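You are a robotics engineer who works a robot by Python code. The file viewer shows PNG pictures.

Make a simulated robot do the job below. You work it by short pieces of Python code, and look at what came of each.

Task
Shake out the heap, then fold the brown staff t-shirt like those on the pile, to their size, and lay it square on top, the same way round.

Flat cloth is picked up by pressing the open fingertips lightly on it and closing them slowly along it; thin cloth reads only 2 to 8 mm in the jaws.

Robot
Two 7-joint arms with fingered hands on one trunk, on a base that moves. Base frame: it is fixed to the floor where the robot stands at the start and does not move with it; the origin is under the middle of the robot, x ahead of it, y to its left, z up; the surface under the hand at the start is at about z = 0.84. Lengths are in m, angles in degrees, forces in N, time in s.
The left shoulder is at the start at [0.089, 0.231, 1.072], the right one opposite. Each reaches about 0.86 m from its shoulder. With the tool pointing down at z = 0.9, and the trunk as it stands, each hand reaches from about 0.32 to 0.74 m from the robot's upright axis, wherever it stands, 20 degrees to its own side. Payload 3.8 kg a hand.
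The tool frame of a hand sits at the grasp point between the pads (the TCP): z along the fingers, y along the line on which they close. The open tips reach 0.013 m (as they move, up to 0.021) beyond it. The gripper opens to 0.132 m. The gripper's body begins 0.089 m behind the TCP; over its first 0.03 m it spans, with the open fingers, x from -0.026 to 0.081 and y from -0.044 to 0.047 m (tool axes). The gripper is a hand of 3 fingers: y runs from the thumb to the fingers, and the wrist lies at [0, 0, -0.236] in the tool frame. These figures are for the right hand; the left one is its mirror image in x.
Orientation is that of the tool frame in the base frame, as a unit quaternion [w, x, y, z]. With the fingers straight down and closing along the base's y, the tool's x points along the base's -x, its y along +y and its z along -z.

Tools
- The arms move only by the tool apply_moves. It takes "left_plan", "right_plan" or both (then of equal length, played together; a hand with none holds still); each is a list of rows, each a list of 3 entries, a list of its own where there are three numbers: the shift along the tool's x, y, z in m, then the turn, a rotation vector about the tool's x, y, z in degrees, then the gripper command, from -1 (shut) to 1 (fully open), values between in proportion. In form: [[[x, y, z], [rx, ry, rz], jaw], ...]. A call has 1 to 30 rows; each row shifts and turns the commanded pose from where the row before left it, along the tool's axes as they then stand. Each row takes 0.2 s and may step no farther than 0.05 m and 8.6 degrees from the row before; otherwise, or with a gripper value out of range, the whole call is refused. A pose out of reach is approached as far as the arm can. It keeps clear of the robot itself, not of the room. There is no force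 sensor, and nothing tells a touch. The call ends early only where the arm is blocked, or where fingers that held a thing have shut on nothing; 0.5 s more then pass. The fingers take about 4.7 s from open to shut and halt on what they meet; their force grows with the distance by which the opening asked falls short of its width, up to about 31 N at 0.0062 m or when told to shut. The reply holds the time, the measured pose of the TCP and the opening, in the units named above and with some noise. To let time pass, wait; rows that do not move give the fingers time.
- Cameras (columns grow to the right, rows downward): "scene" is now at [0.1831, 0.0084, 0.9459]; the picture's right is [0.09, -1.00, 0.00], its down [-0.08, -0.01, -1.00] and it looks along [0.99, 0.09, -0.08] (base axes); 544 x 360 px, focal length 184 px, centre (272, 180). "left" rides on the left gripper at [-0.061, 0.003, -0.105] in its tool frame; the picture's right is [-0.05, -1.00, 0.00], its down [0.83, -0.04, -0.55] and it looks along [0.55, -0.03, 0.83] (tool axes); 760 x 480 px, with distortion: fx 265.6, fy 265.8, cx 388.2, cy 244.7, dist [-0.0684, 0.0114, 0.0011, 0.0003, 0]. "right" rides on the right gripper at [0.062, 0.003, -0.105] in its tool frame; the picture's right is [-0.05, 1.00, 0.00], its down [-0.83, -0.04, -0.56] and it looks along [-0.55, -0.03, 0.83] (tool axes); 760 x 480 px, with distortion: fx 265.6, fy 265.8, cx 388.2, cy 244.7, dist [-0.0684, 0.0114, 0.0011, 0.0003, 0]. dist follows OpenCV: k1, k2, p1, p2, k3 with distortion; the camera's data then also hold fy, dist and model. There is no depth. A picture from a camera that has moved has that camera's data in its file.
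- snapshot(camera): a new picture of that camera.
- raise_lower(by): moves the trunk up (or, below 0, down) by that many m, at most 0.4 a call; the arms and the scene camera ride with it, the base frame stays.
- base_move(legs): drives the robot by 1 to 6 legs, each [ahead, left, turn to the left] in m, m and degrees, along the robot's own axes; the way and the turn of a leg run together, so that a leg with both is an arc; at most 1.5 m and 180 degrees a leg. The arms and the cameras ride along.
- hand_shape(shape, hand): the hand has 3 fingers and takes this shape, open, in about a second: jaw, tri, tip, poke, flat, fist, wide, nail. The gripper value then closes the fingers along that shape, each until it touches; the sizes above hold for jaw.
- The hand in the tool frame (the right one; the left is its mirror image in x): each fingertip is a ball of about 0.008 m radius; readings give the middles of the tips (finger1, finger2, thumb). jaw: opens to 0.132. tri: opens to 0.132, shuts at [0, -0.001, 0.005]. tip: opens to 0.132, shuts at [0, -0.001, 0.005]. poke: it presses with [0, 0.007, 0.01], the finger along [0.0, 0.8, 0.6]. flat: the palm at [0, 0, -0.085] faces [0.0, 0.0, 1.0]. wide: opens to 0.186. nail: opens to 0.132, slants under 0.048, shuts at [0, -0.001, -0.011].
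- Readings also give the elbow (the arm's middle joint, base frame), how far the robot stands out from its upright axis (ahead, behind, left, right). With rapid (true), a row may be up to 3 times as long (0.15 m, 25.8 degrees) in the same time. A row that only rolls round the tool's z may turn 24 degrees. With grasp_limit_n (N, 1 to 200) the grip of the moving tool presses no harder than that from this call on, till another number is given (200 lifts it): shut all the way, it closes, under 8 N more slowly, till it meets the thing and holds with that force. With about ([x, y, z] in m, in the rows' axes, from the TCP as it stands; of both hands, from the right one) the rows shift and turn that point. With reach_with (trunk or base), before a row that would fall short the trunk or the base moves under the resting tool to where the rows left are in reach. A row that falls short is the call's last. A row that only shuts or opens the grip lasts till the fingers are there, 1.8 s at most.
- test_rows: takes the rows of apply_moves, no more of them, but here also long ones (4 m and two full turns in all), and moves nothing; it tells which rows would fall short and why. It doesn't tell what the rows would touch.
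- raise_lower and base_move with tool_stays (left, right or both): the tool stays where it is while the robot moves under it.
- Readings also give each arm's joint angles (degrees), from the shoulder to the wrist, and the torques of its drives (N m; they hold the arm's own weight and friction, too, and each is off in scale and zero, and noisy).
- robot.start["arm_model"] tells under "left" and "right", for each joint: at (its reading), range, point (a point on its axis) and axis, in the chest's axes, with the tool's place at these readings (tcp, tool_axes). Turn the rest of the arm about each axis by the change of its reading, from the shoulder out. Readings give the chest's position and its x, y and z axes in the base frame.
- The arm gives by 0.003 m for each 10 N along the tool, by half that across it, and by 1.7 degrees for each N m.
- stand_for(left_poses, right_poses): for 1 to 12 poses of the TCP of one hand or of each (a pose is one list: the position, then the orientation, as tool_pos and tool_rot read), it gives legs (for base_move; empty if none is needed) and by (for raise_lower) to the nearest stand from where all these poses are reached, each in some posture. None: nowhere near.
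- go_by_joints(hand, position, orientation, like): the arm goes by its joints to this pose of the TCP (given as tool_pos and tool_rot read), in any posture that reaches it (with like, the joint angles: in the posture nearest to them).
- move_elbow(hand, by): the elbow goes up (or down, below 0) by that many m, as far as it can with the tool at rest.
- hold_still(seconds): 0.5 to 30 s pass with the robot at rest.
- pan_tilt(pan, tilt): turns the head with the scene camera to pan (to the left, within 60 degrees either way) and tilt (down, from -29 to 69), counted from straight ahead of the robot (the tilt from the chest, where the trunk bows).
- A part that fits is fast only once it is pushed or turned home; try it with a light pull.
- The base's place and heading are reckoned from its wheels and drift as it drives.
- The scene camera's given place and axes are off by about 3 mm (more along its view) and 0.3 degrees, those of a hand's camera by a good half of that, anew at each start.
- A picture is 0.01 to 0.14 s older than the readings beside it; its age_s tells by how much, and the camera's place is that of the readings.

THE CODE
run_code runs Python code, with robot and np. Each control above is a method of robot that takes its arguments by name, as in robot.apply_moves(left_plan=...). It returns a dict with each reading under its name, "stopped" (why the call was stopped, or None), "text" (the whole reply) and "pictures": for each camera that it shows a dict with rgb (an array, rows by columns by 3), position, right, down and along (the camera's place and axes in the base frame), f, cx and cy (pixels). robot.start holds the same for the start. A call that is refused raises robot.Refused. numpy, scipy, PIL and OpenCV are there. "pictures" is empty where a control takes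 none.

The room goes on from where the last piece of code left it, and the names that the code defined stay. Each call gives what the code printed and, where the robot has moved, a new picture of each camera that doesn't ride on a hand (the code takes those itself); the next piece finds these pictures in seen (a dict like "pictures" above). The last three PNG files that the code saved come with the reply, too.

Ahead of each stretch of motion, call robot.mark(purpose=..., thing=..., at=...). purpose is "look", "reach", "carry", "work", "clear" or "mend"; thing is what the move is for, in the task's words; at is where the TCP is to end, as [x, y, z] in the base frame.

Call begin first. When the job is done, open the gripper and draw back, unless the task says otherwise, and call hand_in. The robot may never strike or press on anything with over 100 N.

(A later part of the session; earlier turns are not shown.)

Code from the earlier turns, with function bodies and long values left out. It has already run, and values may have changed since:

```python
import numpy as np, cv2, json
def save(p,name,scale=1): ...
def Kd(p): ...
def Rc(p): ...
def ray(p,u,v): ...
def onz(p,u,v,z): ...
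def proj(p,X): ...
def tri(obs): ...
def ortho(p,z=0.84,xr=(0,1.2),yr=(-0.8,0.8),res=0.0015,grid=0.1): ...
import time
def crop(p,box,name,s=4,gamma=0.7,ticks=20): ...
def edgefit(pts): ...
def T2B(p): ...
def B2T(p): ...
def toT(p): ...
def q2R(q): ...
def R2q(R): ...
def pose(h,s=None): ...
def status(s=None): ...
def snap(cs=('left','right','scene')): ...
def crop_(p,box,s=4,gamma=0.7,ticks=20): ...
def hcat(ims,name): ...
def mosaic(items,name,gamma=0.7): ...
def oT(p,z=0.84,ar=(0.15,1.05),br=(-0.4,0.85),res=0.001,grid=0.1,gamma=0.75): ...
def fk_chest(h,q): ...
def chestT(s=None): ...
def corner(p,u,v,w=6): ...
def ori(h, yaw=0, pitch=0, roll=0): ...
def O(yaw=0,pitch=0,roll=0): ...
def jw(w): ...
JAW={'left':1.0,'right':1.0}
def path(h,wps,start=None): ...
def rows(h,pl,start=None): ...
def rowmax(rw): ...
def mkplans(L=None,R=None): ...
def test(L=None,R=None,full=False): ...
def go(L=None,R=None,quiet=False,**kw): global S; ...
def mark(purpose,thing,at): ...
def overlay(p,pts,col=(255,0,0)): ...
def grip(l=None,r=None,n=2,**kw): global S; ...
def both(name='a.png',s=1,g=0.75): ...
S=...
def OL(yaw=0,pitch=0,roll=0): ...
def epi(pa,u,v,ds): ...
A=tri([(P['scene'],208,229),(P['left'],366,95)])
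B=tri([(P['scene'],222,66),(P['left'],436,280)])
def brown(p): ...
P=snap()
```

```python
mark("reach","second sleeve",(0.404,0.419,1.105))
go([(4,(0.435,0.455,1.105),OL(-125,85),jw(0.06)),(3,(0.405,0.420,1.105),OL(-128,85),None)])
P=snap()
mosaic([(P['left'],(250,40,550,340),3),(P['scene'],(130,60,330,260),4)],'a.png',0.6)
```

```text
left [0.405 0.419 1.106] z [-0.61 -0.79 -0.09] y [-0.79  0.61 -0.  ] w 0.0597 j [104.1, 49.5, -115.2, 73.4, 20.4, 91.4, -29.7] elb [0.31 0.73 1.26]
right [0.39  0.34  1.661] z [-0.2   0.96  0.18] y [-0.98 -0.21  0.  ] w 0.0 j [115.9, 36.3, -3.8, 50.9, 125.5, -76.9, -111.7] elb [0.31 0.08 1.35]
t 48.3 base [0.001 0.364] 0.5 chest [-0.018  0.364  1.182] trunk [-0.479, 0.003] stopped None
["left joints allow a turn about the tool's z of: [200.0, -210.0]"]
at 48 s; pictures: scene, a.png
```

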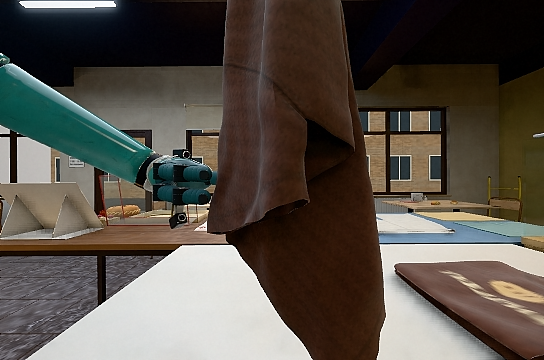

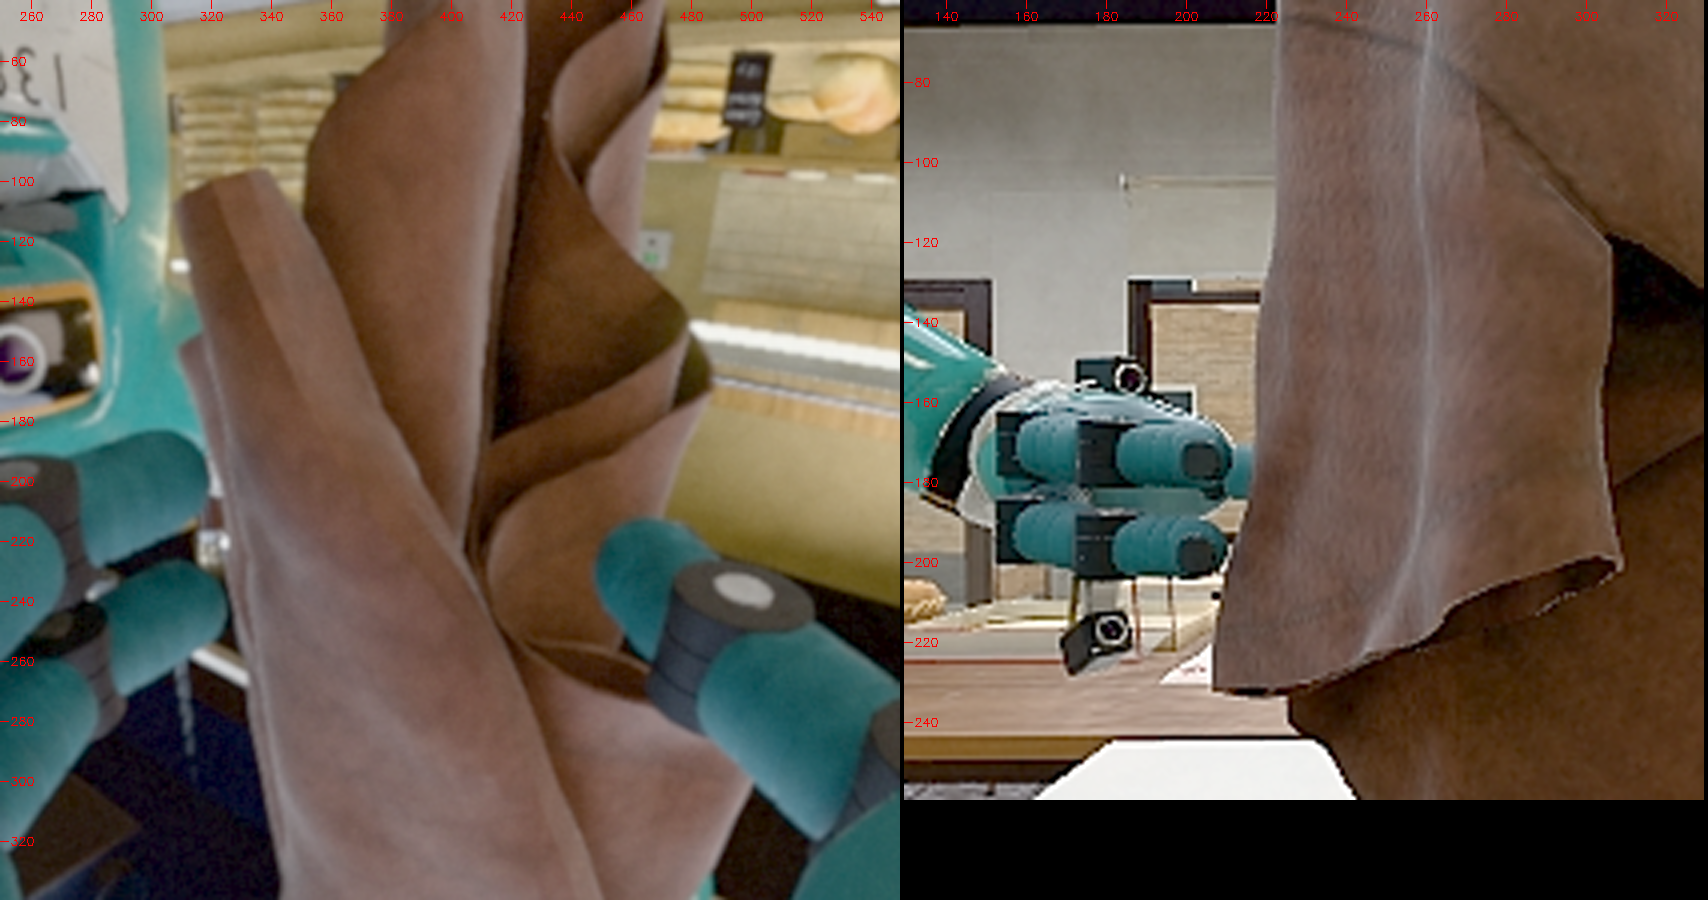

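```python
print(tri([(P['scene'],208,231),(P['left'],330,98)]), proj(P['left'],[(0.427,0.434,1.105),(0.405,0.419,1.105)]))
mark("reach","second sleeve",(0.402,0.414,1.105))
go([(2,(0.402,0.414,1.105),None,-1)],quiet=True)
grip(l=-1,n=1)
print(S['left_fingertips'])
P=snap()
mosaic([(P['left'],(250,40,550,340),3),(P['scene'],(130,60,330,260),4)],'a.png',0.6)
```

```text
(array([0.394, 0.44 , 1.055]), [0.0023610029681478853, 0.002361002968147932]) [[411.41  254.649]
 [389.191 225.764]]
left [0.402 0.415 1.105] z [-0.61 -0.79 -0.09] y [-0.79  0.61 -0.  ] w 0.0207 j [104.2, 49.5, -115.1, 74.5, 20.4, 90.3, -29.9] elb [0.31 0.73 1.26]
right [0.39  0.34  1.661] z [-0.2   0.96  0.18] y [-0.98 -0.21  0.  ] w 0.0 j [115.9, 36.4, -3.8, 50.9, 125.5, -76.9, -111.7] elb [0.31 0.08 1.35]
t 50.1 base [0.001 0.364] 0.5 chest [-0.018  0.364  1.182] trunk [-0.479, 0.003] stopped None
[[-0.0114, 0.0181, 0.0056], [0.0122, 0.0169, 0.005], [-0.0008, -0.0196, 0.0044]]
at 51 s; pictures: scene, a.png
```

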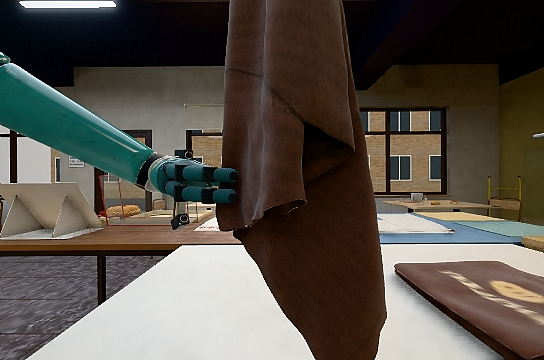

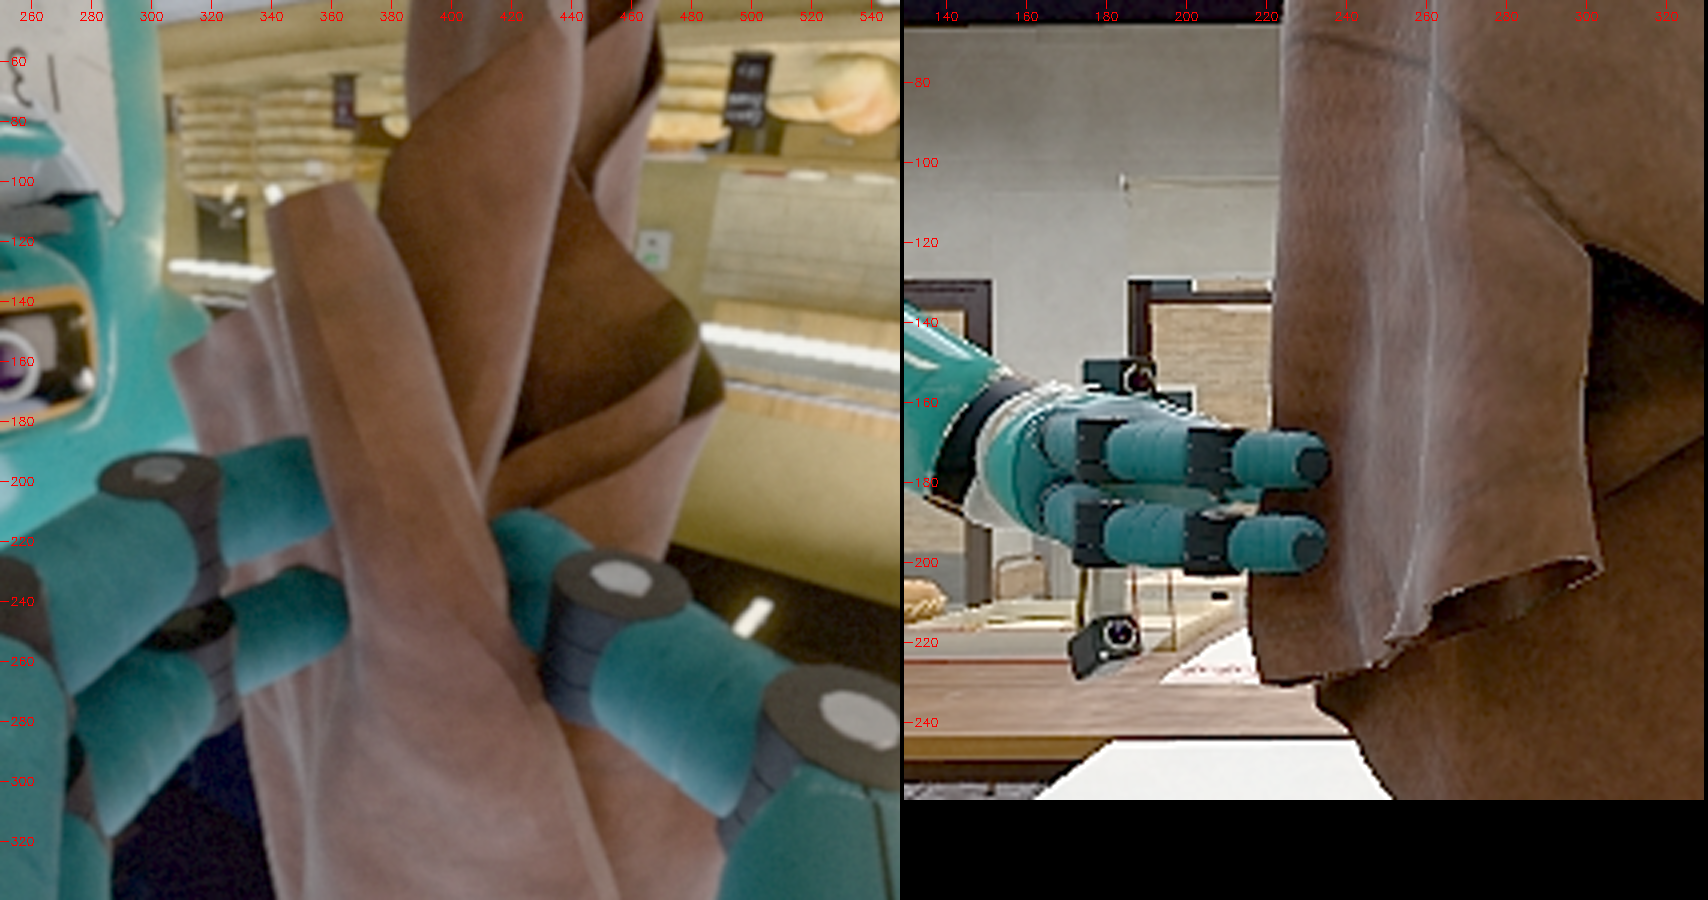

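```python
grip(l=-1,n=1)
print(S['left_fingertips'])
Lw=[(16,(0.58,0.625,1.50),OL(-40,85),None)]
Rw=[(16,(0.58,0.105,1.50),O(40,85),None)]
t=test(Lw,Rw)
if 'every row is in reach' in t:
    mark("work","shake out the t-shirt",(0.58,0.625,1.50))
    go(Lw,Rw)
    time.sleep(1.0)
    P=snap()
    mosaic([(P['scene'],(100,0,444,330),3)],'a.png',0.6)
    hcat([crop_(P['left'],(0,0,760,480),1,0.7,0)[::-1,::-1],crop_(P['right'],(0,0,760,480),1,0.6,0)[::-1,::-1]],'b.png')
```

```text
left [0.402 0.415 1.105] z [-0.61 -0.79 -0.09] y [-0.79  0.61 -0.  ] w 0.0 j [104.2, 49.5, -115.1, 74.5, 20.4, 90.3, -29.9] elb [0.31 0.73 1.26]
right [0.39  0.34  1.661] z [-0.2   0.96  0.18] y [-0.98 -0.21  0.  ] w 0.0 j [115.9, 36.3, -3.8, 50.9, 125.5, -76.9, -111.7] elb [0.31 0.08 1.35]
t 52.6 base [0.001 0.364] 0.5 chest [-0.018  0.364  1.182] trunk [-0.479, 0.003] stopped None
[[-0.0118, 0.006, 0.0074], [0.0127, 0.005, 0.0053], [0.0007, -0.0125, 0.0051]]
left 16 (np.float64(0.0301), np.float64(5.5))
right 16 (np.float64(0.0214), np.float64(4.0))
every row is in reach
left fingertips at the last pose, as now bent (base frame): [[0.76, 0.374, 1.488], [0.762, 0.373, 1.512], [0.776, 0.383, 1.5]]
right fingertips at the last pose, as now bent (base frame): [[0.584, -0.101, 1.488], [0.586, -0.095, 1.511], [0.586, -0.109, 1.5]]
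left [0.581 0.624 1.5  ] z [ 0.76 -0.64 -0.08] y [-0.64 -0.76 -0.  ] w 0.0 j [149.7, 82.6, -119.4, 75.8, -10.6, 33.8, 46.6] elb [0.13 0.83 1.41]
right [0.581 0.106 1.5  ] z [ 0.76  0.64 -0.09] y [-0.64  0.76  0.  ] w 0.0 j [90.4, 69.0, -16.0, 76.0, 96.6, -63.5, -96.4] elb [ 0.25 -0.1   1.27]
t 56.6 base [0.001 0.364] 0.5 chest [-0.019  0.364  1.182] trunk [-0.479, 0.003] stopped None
["left joints allow a turn about the tool's z of: [240.0, -140.0]", "right joints allow a turn about the tool's z of: [270.0, -70.0]"]
at 58 s; pictures: scene, a.png, b.png
```

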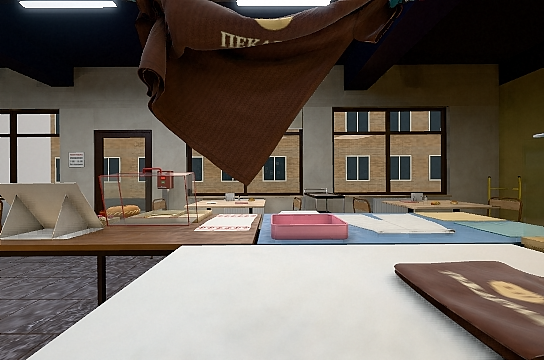

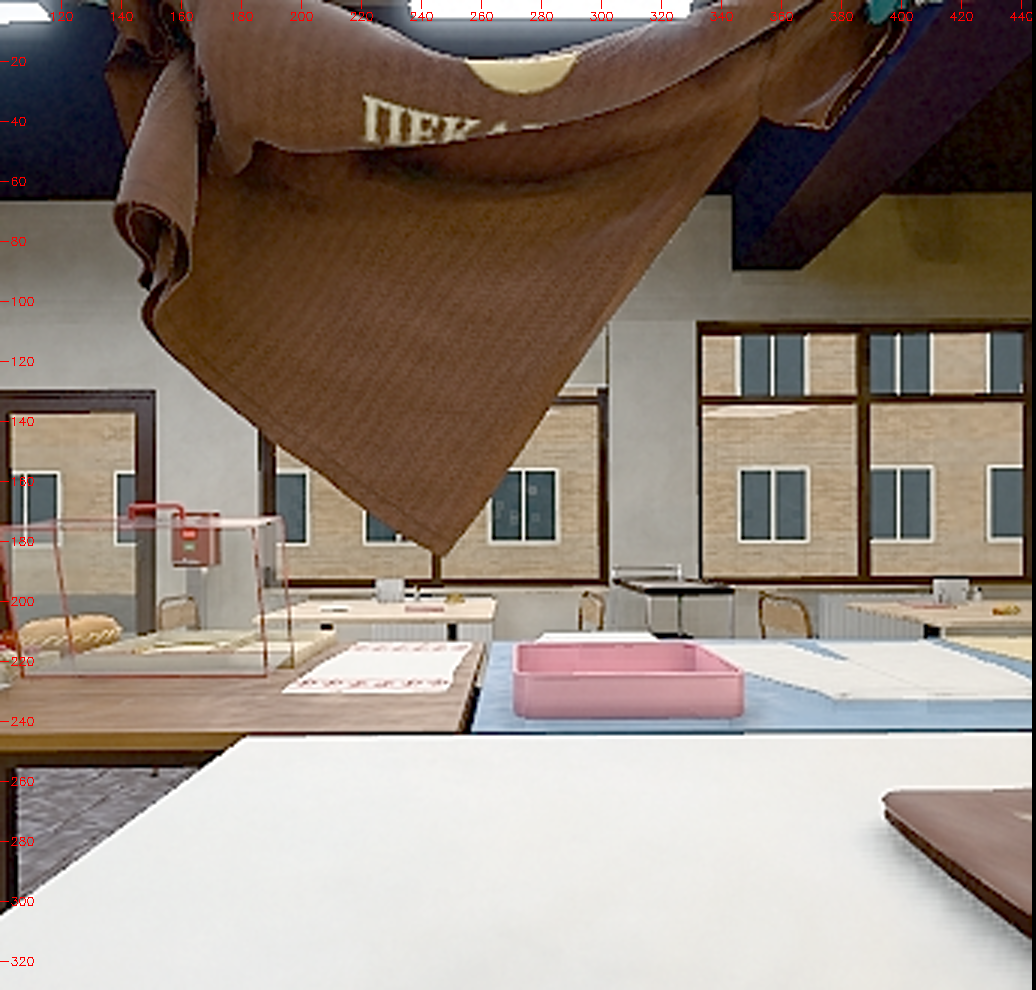

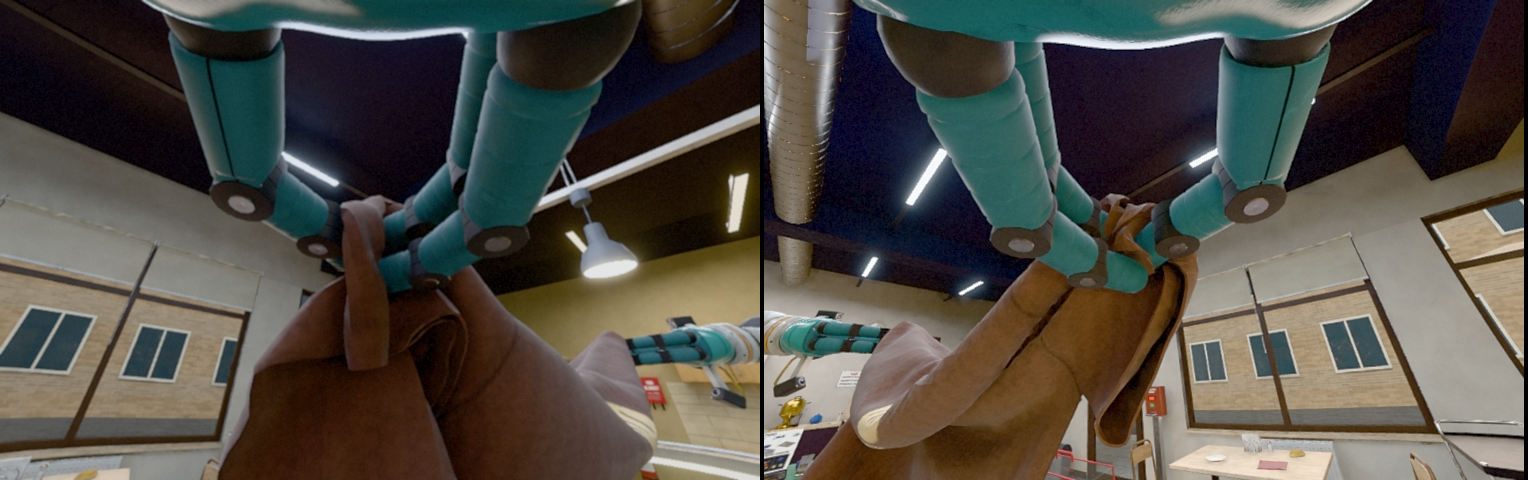

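```python
def seq(h,offs):
    p,R=pose(h); return [(p+np.array(o),R,JAW[h]) for o in offs]
offs=[(0,0,0.10),(0,0,0.10),(-0.03,0,-0.04),(-0.03,0,-0.04),(0,0,0.10),(0,0,0.10),(-0.03,0,-0.04),(-0.03,0,-0.10),(-0.03,0,-0.10)]
Lp,Rp=seq('left',offs),seq('right',offs)
t=test(Lp,Rp)
if 'every row is in reach' in t:
    mark("work","shake out the t-shirt",(0.55,0.625,1.40))
    go(Lp,Rp,rapid=True)
    time.sleep(1.0)
    P=snap()
    mosaic([(P['scene'],(80,0,464,330),3)],'a.png',0.6)
    hcat([crop_(P['left'],(0,0,760,480),1,0.7,0)[::-1,::-1],crop_(P['right'],(0,0,760,480),1,0.6,0)[::-1,::-1]],'b.png')
```

```text
left 9 (np.float64(0.1432), np.float64(0.0))
right 9 (np.float64(0.1432), np.float64(0.0))
every row is in reach
left fingertips at the last pose, as now bent (base frame): [[0.732, 0.386, 1.388], [0.734, 0.383, 1.412], [0.748, 0.394, 1.4]]
right fingertips at the last pose, as now bent (base frame): [[0.556, -0.091, 1.388], [0.558, -0.086, 1.411], [0.558, -0.099, 1.4]]
left [0.551 0.624 1.4  ] z [ 0.76 -0.65 -0.08] y [-0.65 -0.76  0.  ] w 0.0 j [139.4, 96.3, -111.9, 98.9, -19.9, 21.4, 47.4] elb [0.1  0.88 1.35]
right [0.551 0.106 1.4  ] z [ 0.76  0.64 -0.09] y [-0.65  0.76  0.  ] w 0.0 j [64.3, 65.1, 4.9, 97.9, 88.6, -63.7, -90.5] elb [ 0.23 -0.12  1.17]
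t 64.1 base [0.001 0.364] 0.5 chest [-0.018  0.364  1.182] trunk [-0.479, 0.003] stopped None
["left joints allow a turn about the tool's z of: [240.0, -150.0]", "right joints allow a turn about the tool's z of: [260.0, -80.0]"]
at 66 s; pictures: scene, a.png, b.png
```

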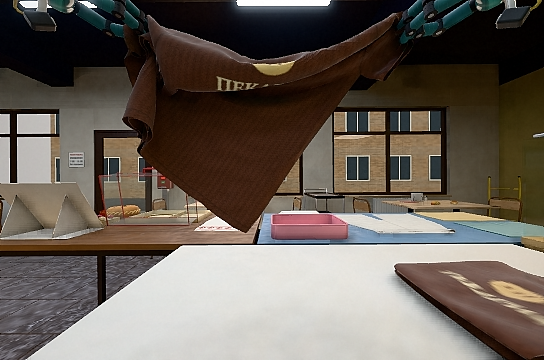

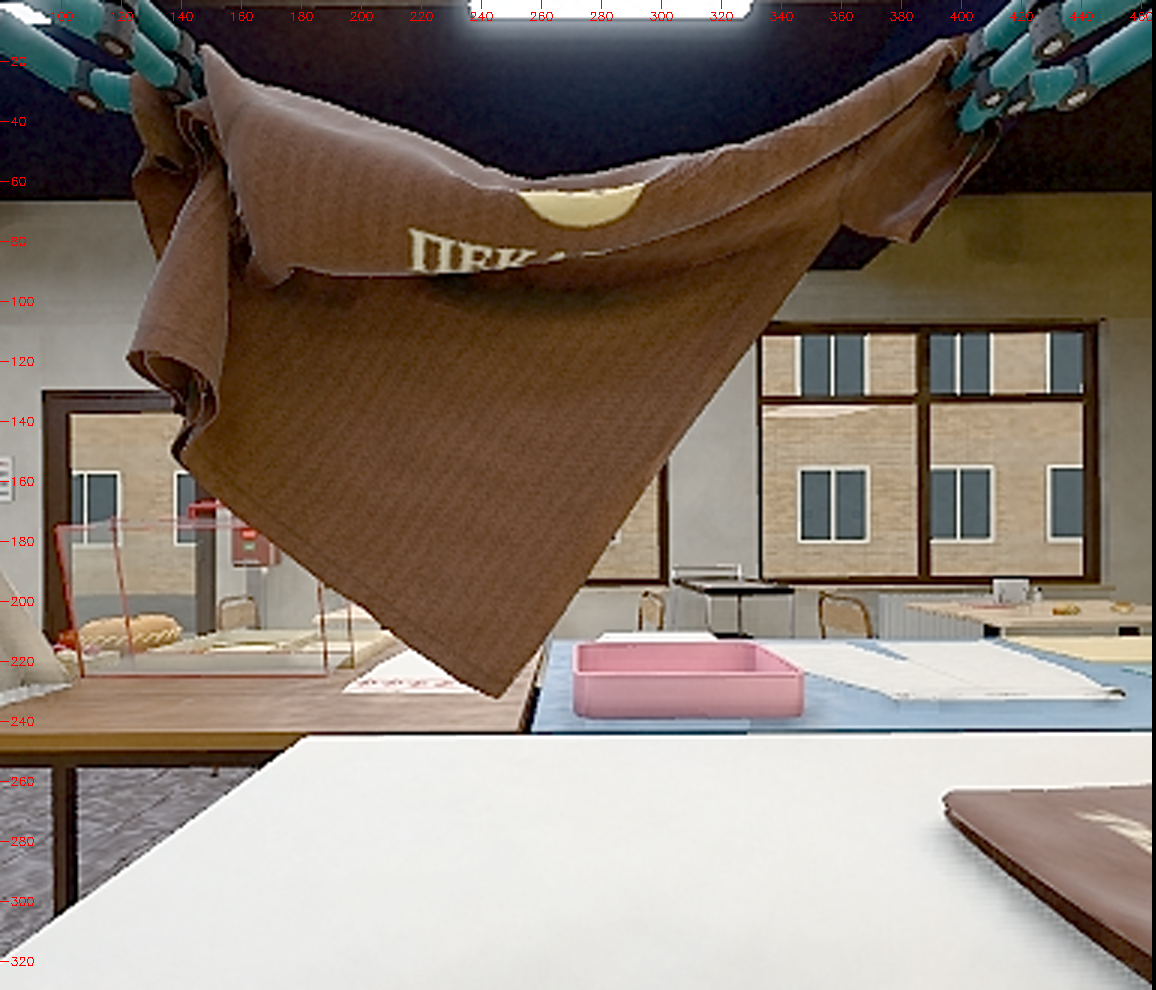

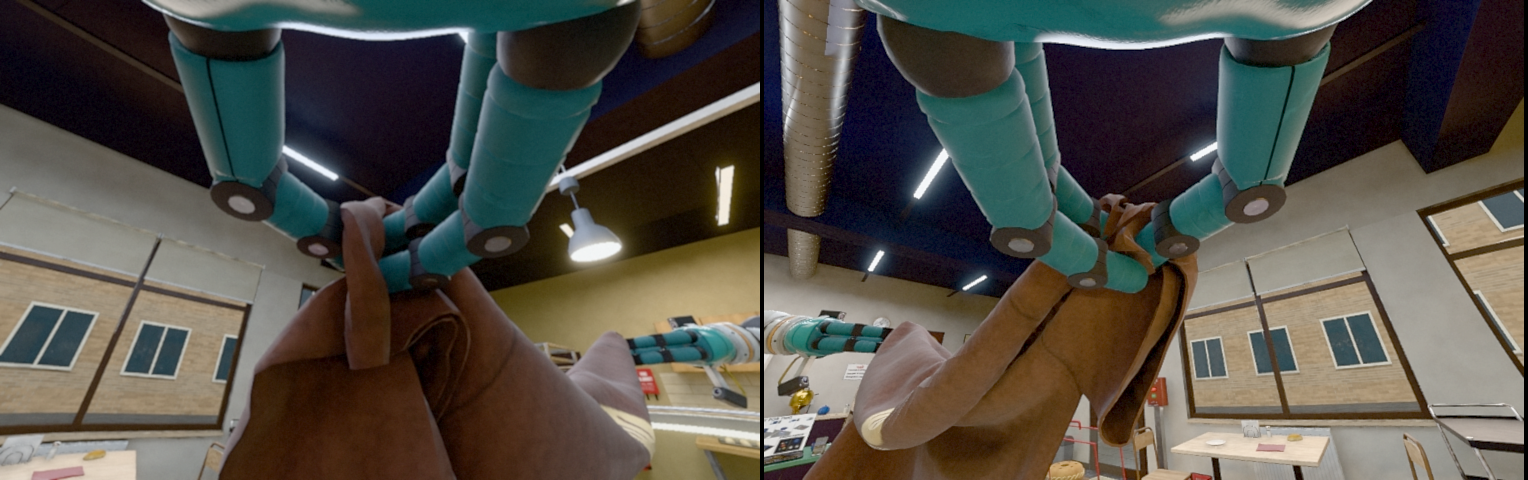

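```python
Lw=[(8,(0.75,0.655,1.27),OL(-30,75),None),(13,(0.46,0.665,0.93),OL(-35,30),None),(4,(0.37,0.665,0.875),OL(-35,20),None)]
Rw=[(8,(0.75,0.125,1.27),O(30,75),None),(13,(0.46,0.12,0.93),O(35,30),None),(4,(0.37,0.12,0.875),O(35,20),None)]
t=test(Lw,Rw)
if 'every row is in reach' in t:
    mark("work","lay out the t-shirt",(0.37,0.665,0.875))
    go(Lw,Rw)
    S=robot.pan_tilt(pan=0,tilt=40)
    P=snap()
    save(P['scene'],'a.png',2)
    hcat([crop_(P['left'],(0,0,760,480),1,0.7,0)[::-1,::-1],crop_(P['right'],(0,0,760,480),1,0.6,0)[::-1,::-1]],'b.png')
```

```text
left 25 (np.float64(0.0436), np.float64(3.5))
right 25 (np.float64(0.0434), np.float64(3.5))
every row is in reach
left fingertips at the last pose, as now bent (base frame): [[0.568, 0.501, 0.868], [0.581, 0.482, 0.875], [0.588, 0.501, 0.872]]
right fingertips at the last pose, as now bent (base frame): [[0.381, -0.017, 0.866], [0.402, -0.008, 0.872], [0.393, -0.023, 0.872]]
left [0.368 0.667 0.876] z [ 0.28 -0.19 -0.94] y [-0.57 -0.82 -0.  ] w 0.0 j [105.3, 90.5, -127.0, 129.4, -109.7, 33.7, 119.6] elb [0.15 0.89 1.29]
right [0.371 0.12  0.875] z [ 0.29  0.19 -0.94] y [-0.57  0.82 -0.  ] w 0.0 j [27.3, 69.0, -27.8, 132.2, 62.2, -78.4, -66.4] elb [ 0.12 -0.16  1.07]
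t 71.4 base [0.001 0.364] 0.5 chest [-0.019  0.364  1.182] trunk [-0.479, 0.003] stopped None
["left joints allow a turn about the tool's z of: [300.0, -50.0]", "right joints allow a turn about the tool's z of: [260.0, -110.0]"]
at 73 s; pictures: scene, a.png, b.png
```

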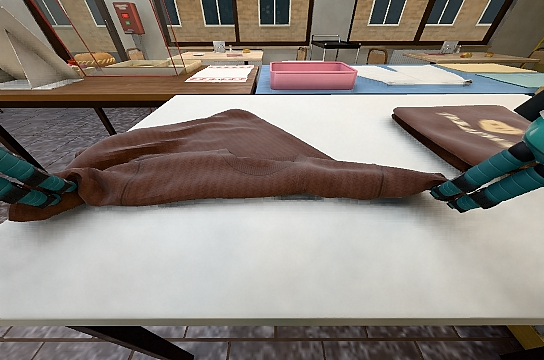

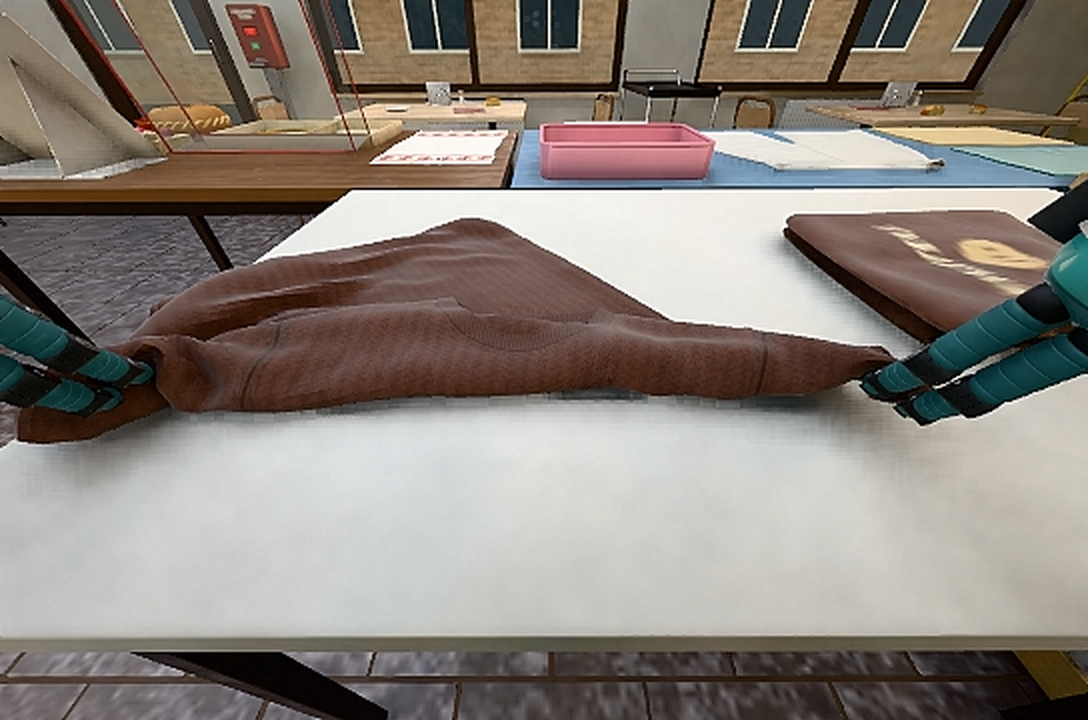

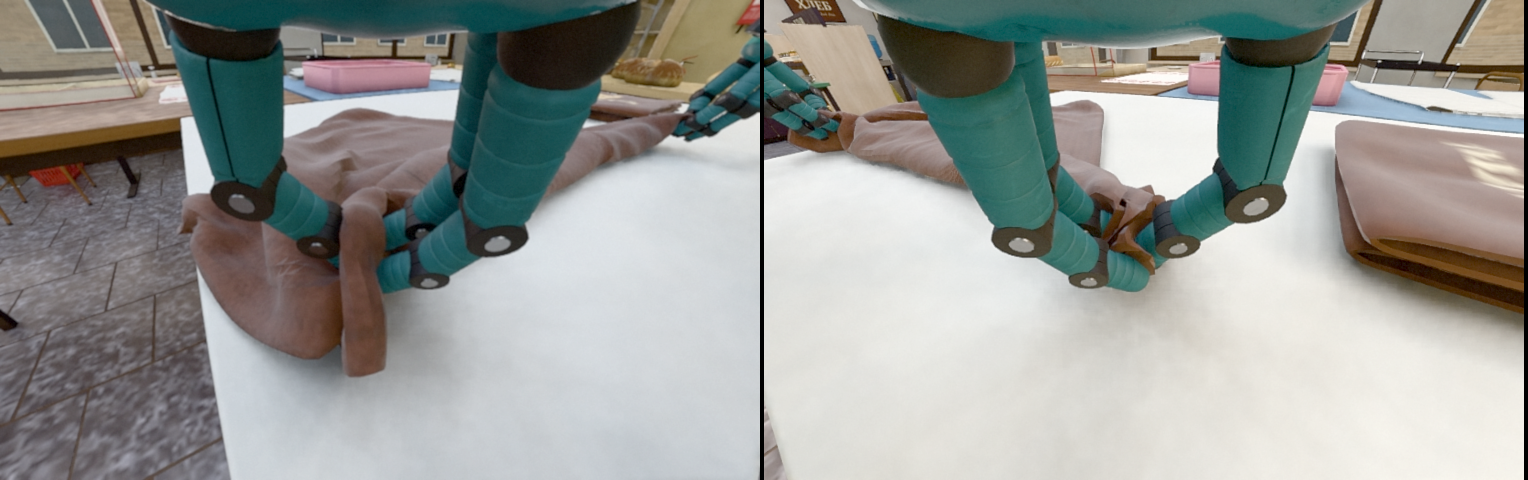

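```python
Pl=P
mark("clear","t-shirt",(0.37,0.60,1.06))
grip(jw(0.055),jw(0.055),1)
Lw=[(3,(0.355,0.675,0.95),OL(-30,10),None),(5,(0.36,0.60,1.06),OL(-10,0),None)]
Rw=[(3,(0.355,0.115,0.95),O(30,10),None),(5,(0.36,0.19,1.06),O(10,0),None)]
go(Lw,Rw)
P=snap()
hcat([crop_(P['left'],(0,0,760,480),1,0.7,0)[::-1,::-1],crop_(P['right'],(0,0,760,480),1,0.6,0)[::-1,::-1]],'b.png')
hcat([oT(P['left'],0.855,(0.25,0.9),(0.05,0.8),0.001,0.1,0.6),oT(P['right'],0.855,(0.25,0.9),(0.05,0.8),0.001,0.1,0.6)],'a.png')
mosaic([(P['scene'],(0,90,500,250),3)],'c.png',0.55)
```

```text
left [0.368 0.667 0.877] z [ 0.28 -0.19 -0.94] y [-0.57 -0.82 -0.  ] w 0.0562 j [105.4, 90.4, -127.0, 129.4, -109.5, 33.7, 119.6] elb [0.15 0.89 1.29]
right [0.371 0.12  0.875] z [ 0.29  0.19 -0.94] y [-0.57  0.82 -0.  ] w 0.0558 j [27.4, 69.0, -27.8, 132.2, 62.2, -78.5, -66.4] elb [ 0.12 -0.16  1.07]
t 74.2 base [0.001 0.364] 0.5 chest [-0.019  0.364  1.182] trunk [-0.479, 0.003] stopped None
left [0.359 0.599 1.061] z [-0.  0. -1.] y [-0.17 -0.98 -0.  ] w 0.0562 j [130.1, 79.3, -111.6, 122.3, -64.7, 74.2, 137.5] elb [0.18 0.83 1.37]
right [0.36 0.19 1.06] z [ 0. -0. -1.] y [-0.17  0.98 -0.  ] w 0.0558 j [85.6, 65.7, -52.2, 122.0, 103.1, -102.0, -22.7] elb [ 0.27 -0.09  1.23]
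t 76.4 base [0.001 0.364] 0.5 chest [-0.018  0.364  1.181] trunk [-0.479, 0.003] stopped None
["left joints allow a turn about the tool's z of: [310.0, -40.0]", "right joints allow a turn about the tool's z of: [200.0, -150.0]"]
at 76 s; pictures: scene, b.png, a.png, c.png
```

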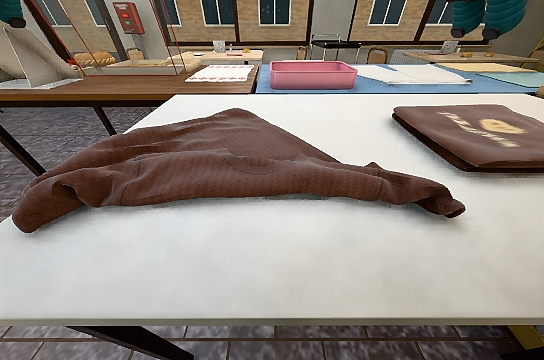

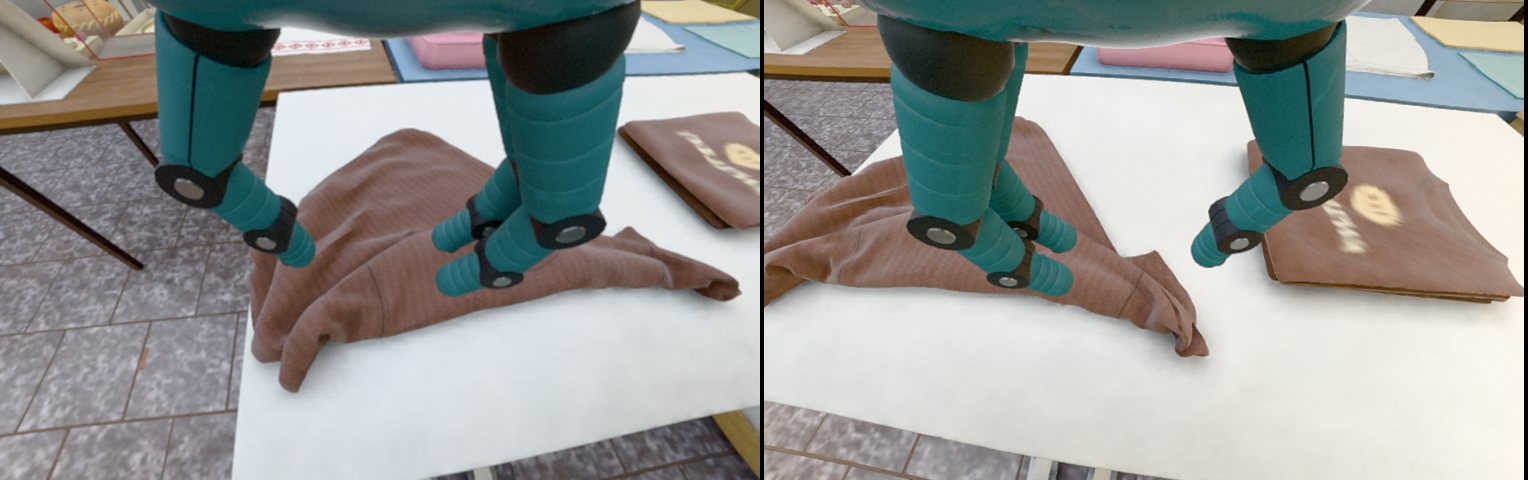

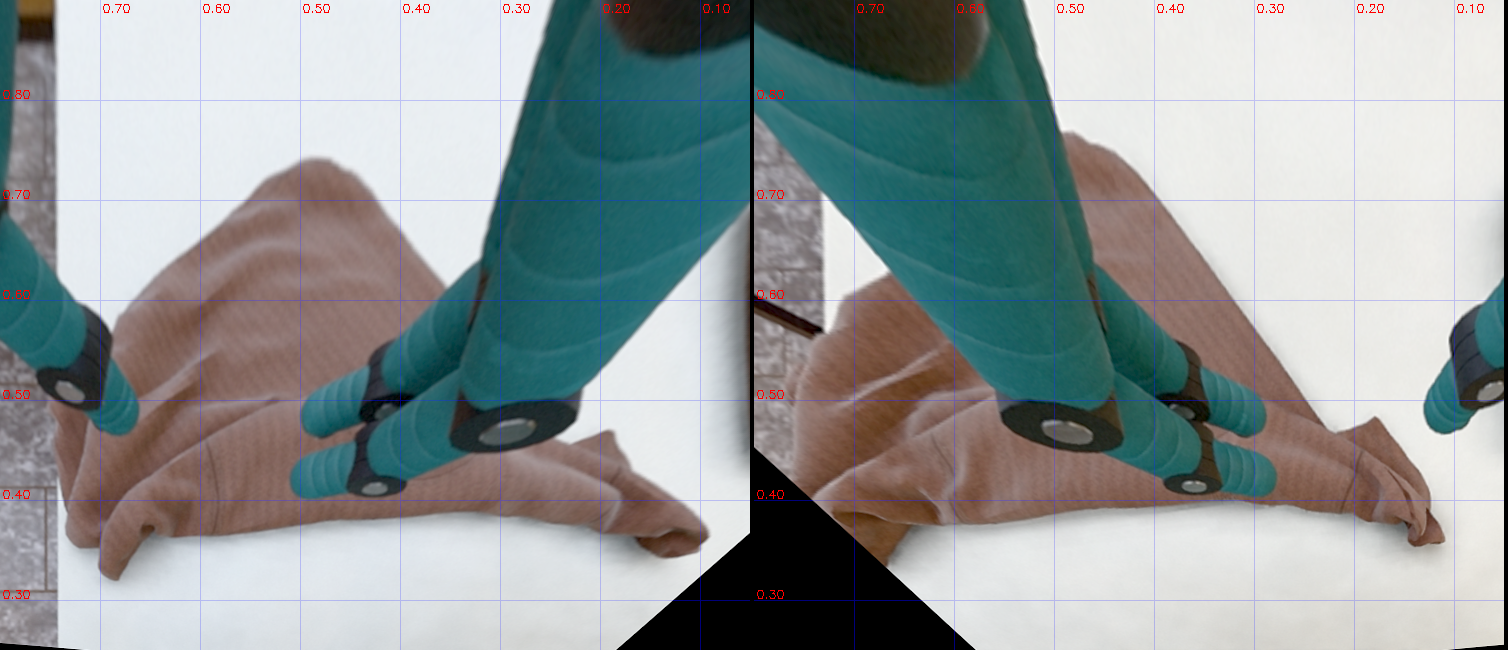

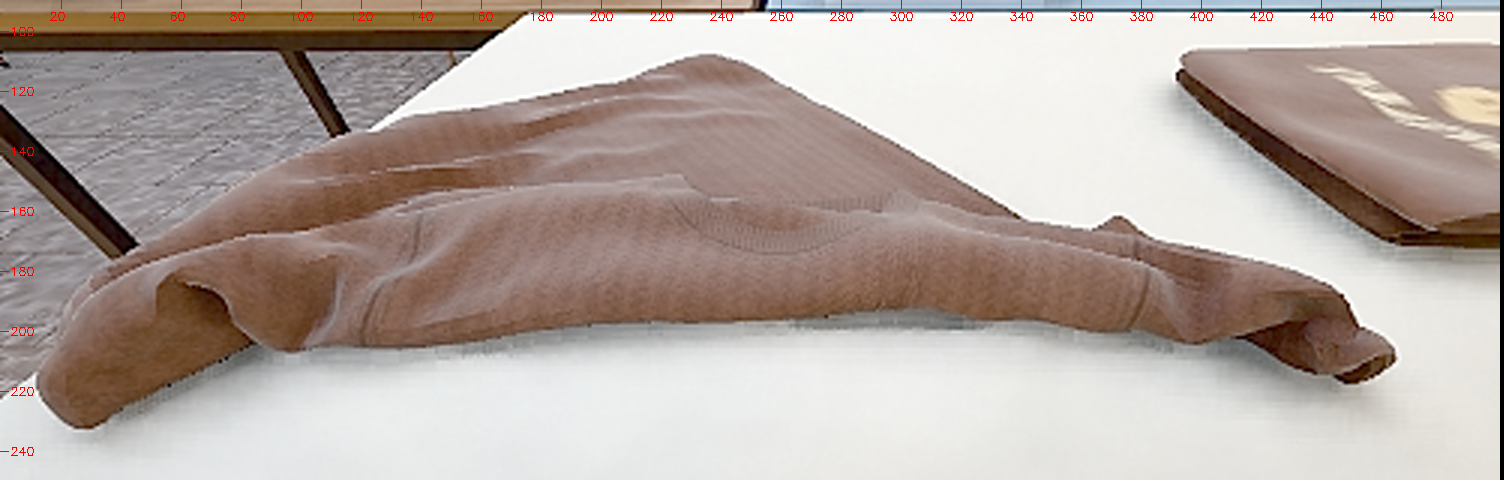

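```python
def cropf(p,box,s=4,gamma=0.6,ticks=20):
    # upside-down crop with true pixel labels
    a=crop_(p,box,s,gamma,0)[::-1,::-1].copy(); H,W=a.shape[:2]
    for u in range((box[0]//ticks+1)*ticks,box[2],ticks):
        c=W-1-int((u-box[0]+0.5)*s); cv2.line(a,(c,0),(c,8),(255,0,0),1); cv2.putText(a,str(u),(c-12,20),0,0.4,(255,0,0),1)
    for v in range((box[1]//ticks+1)*ticks,box[3],ticks):
        c=H-1-int((v-box[1]+0.5)*s); cv2.line(a,(0,c),(8,c),(255,0,0),1); cv2.putText(a,str(v),(10,c+4),0,0.4,(255,0,0),1)
    return a
hcat([cropf(P['left'],(310,80,510,280),4),cropf(P['right'],(300,100,490,270),4)],'a.png')
hcat([cropf(P['left'],(10,160,190,270),4),cropf(P['right'],(600,150,760,300),4)],'b.png')
```

```text
at 76 s; pictures: a.png, b.png
```

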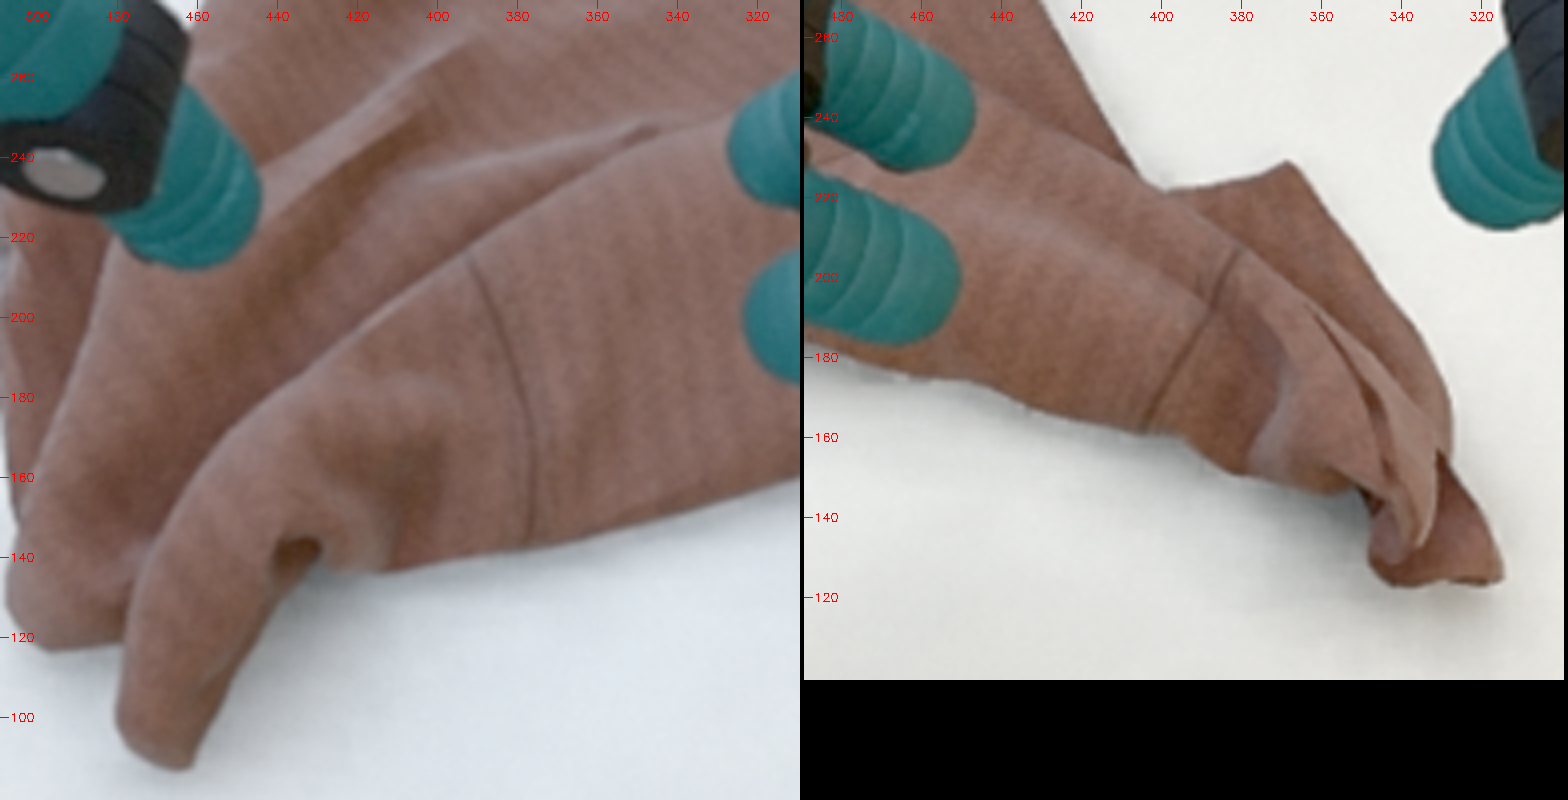

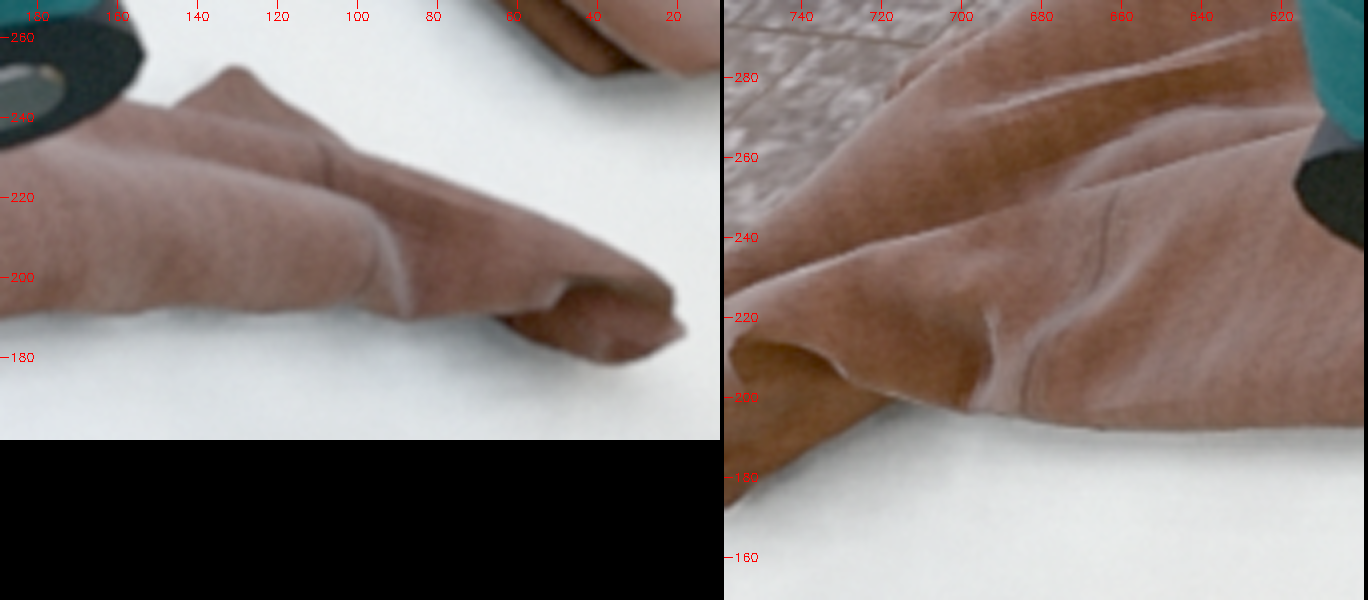

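```python
print('Lsh',tri([(P['left'],392,215),(P['right'],661,251),(P['scene'],139,161)]))
print('Lfold',tri([(P['left'],377,145),(P['right'],685,197),(P['scene'],120,203)]))
print('Rsh',tri([(P['left'],110,234),(P['right'],380,207),(P['scene'],378,168)]))
print('Rridge',tri([(P['right'],389,190),(P['scene'],382,180)]))
print('Rfold',tri([(P['left'],101,194),(P['right'],404,163),(P['scene'],376,199)]))
print('Rcuff',tri([(P['left'],130,252),(P['right'],368,228),(P['scene'],372,162)]))
print('Lcollar',onz(P['scene'],225,148,0.865),'Rcollar',onz(P['scene'],298,154,0.86))
for u,v in [(370,230),(350,243),(330,250)]: print(onz(P['left'],u,v,0.87))
for u,v in [(400,221),(420,232),(440,243)]: print(onz(P['right'],u,v,0.858))
```

```text
Lsh (array([0.452, 0.596, 0.872]), [0.001958424254583742, 0.003544167612378682, 0.0025136844312369103])
Lfold (array([0.372, 0.588, 0.855]), [0.004183298188428492, 0.007137611120438352, 0.0032845934745440977])
Rsh (array([0.437, 0.192, 0.867]), [0.007140850001631457, 0.00576680718233854, 0.002087726646952386])
Rridge (array([0.419, 0.197, 0.862]), [0.003830915036470941, 0.0038309150364708527])
Rfold (array([0.382, 0.213, 0.855]), [0.006418183730298441, 0.006978456085999527, 0.00290153713685818])
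Rcuff (array([0.479, 0.18 , 0.851]), [0.0068214074168349535, 0.005498427652043585, 0.002069360936618956])
Lcollar [0.505 0.462 0.865] Rcollar [0.493 0.32  0.86 ]
[0.469 0.563 0.87 ]
[0.485 0.534 0.87 ]
[0.493 0.504 0.87 ]
[0.465 0.219 0.858]
[0.478 0.248 0.858]
[0.492 0.279 0.858]
at 76 s; pictures: none, as the robot has not moved
```

```python
Pp=P
Lw=[(8,(0.439,0.582,0.915),OL(-62,0),jw(0.05))]
Rw=[(8,(0.434,0.205,0.91),O(55,0),jw(0.05))]
t=test(Lw,Rw)
if 'every row is in reach' in t:
    mark("reach","shoulders of the t-shirt",(0.439,0.582,0.915))
    go(Lw,Rw)
    P=snap()
    hcat([cropf(P['left'],(270,80,520,300),3),cropf(P['right'],(260,80,510,300),3)],'a.png')
```

```text
left 8 (np.float64(0.0209), np.float64(6.5))
right 8 (np.float64(0.021), np.float64(5.6))
every row is in reach
left fingertips at the last pose, as now bent (base frame): [[0.578, 0.399, 0.91], [0.581, 0.375, 0.91], [0.652, 0.396, 0.911]]
right fingertips at the last pose, as now bent (base frame): [[0.448, 0.064, 0.905], [0.467, 0.077, 0.905], [0.499, 0.011, 0.905]]
left [0.439 0.582 0.915] z [ 0. -0. -1.] y [-0.88 -0.47  0.  ] w 0.0503 j [108.0, 63.0, -111.2, 106.1, -77.0, 60.1, 84.3] elb [0.27 0.79 1.29]
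right [0.433 0.206 0.91 ] z [-0.  0. -1.] y [-0.82  0.57  0.  ] w 0.0503 j [73.4, 54.3, -62.2, 106.7, 82.0, -91.4, -78.5] elb [ 0.29 -0.06  1.14]
t 78.4 base [0.001 0.364] 0.5 chest [-0.018  0.364  1.181] trunk [-0.479, 0.003] stopped None
["left joints allow a turn about the tool's z of: [250.0, -90.0]", "right joints allow a turn about the tool's z of: [250.0, -90.0]"]
at 78 s; pictures: scene, a.png
```

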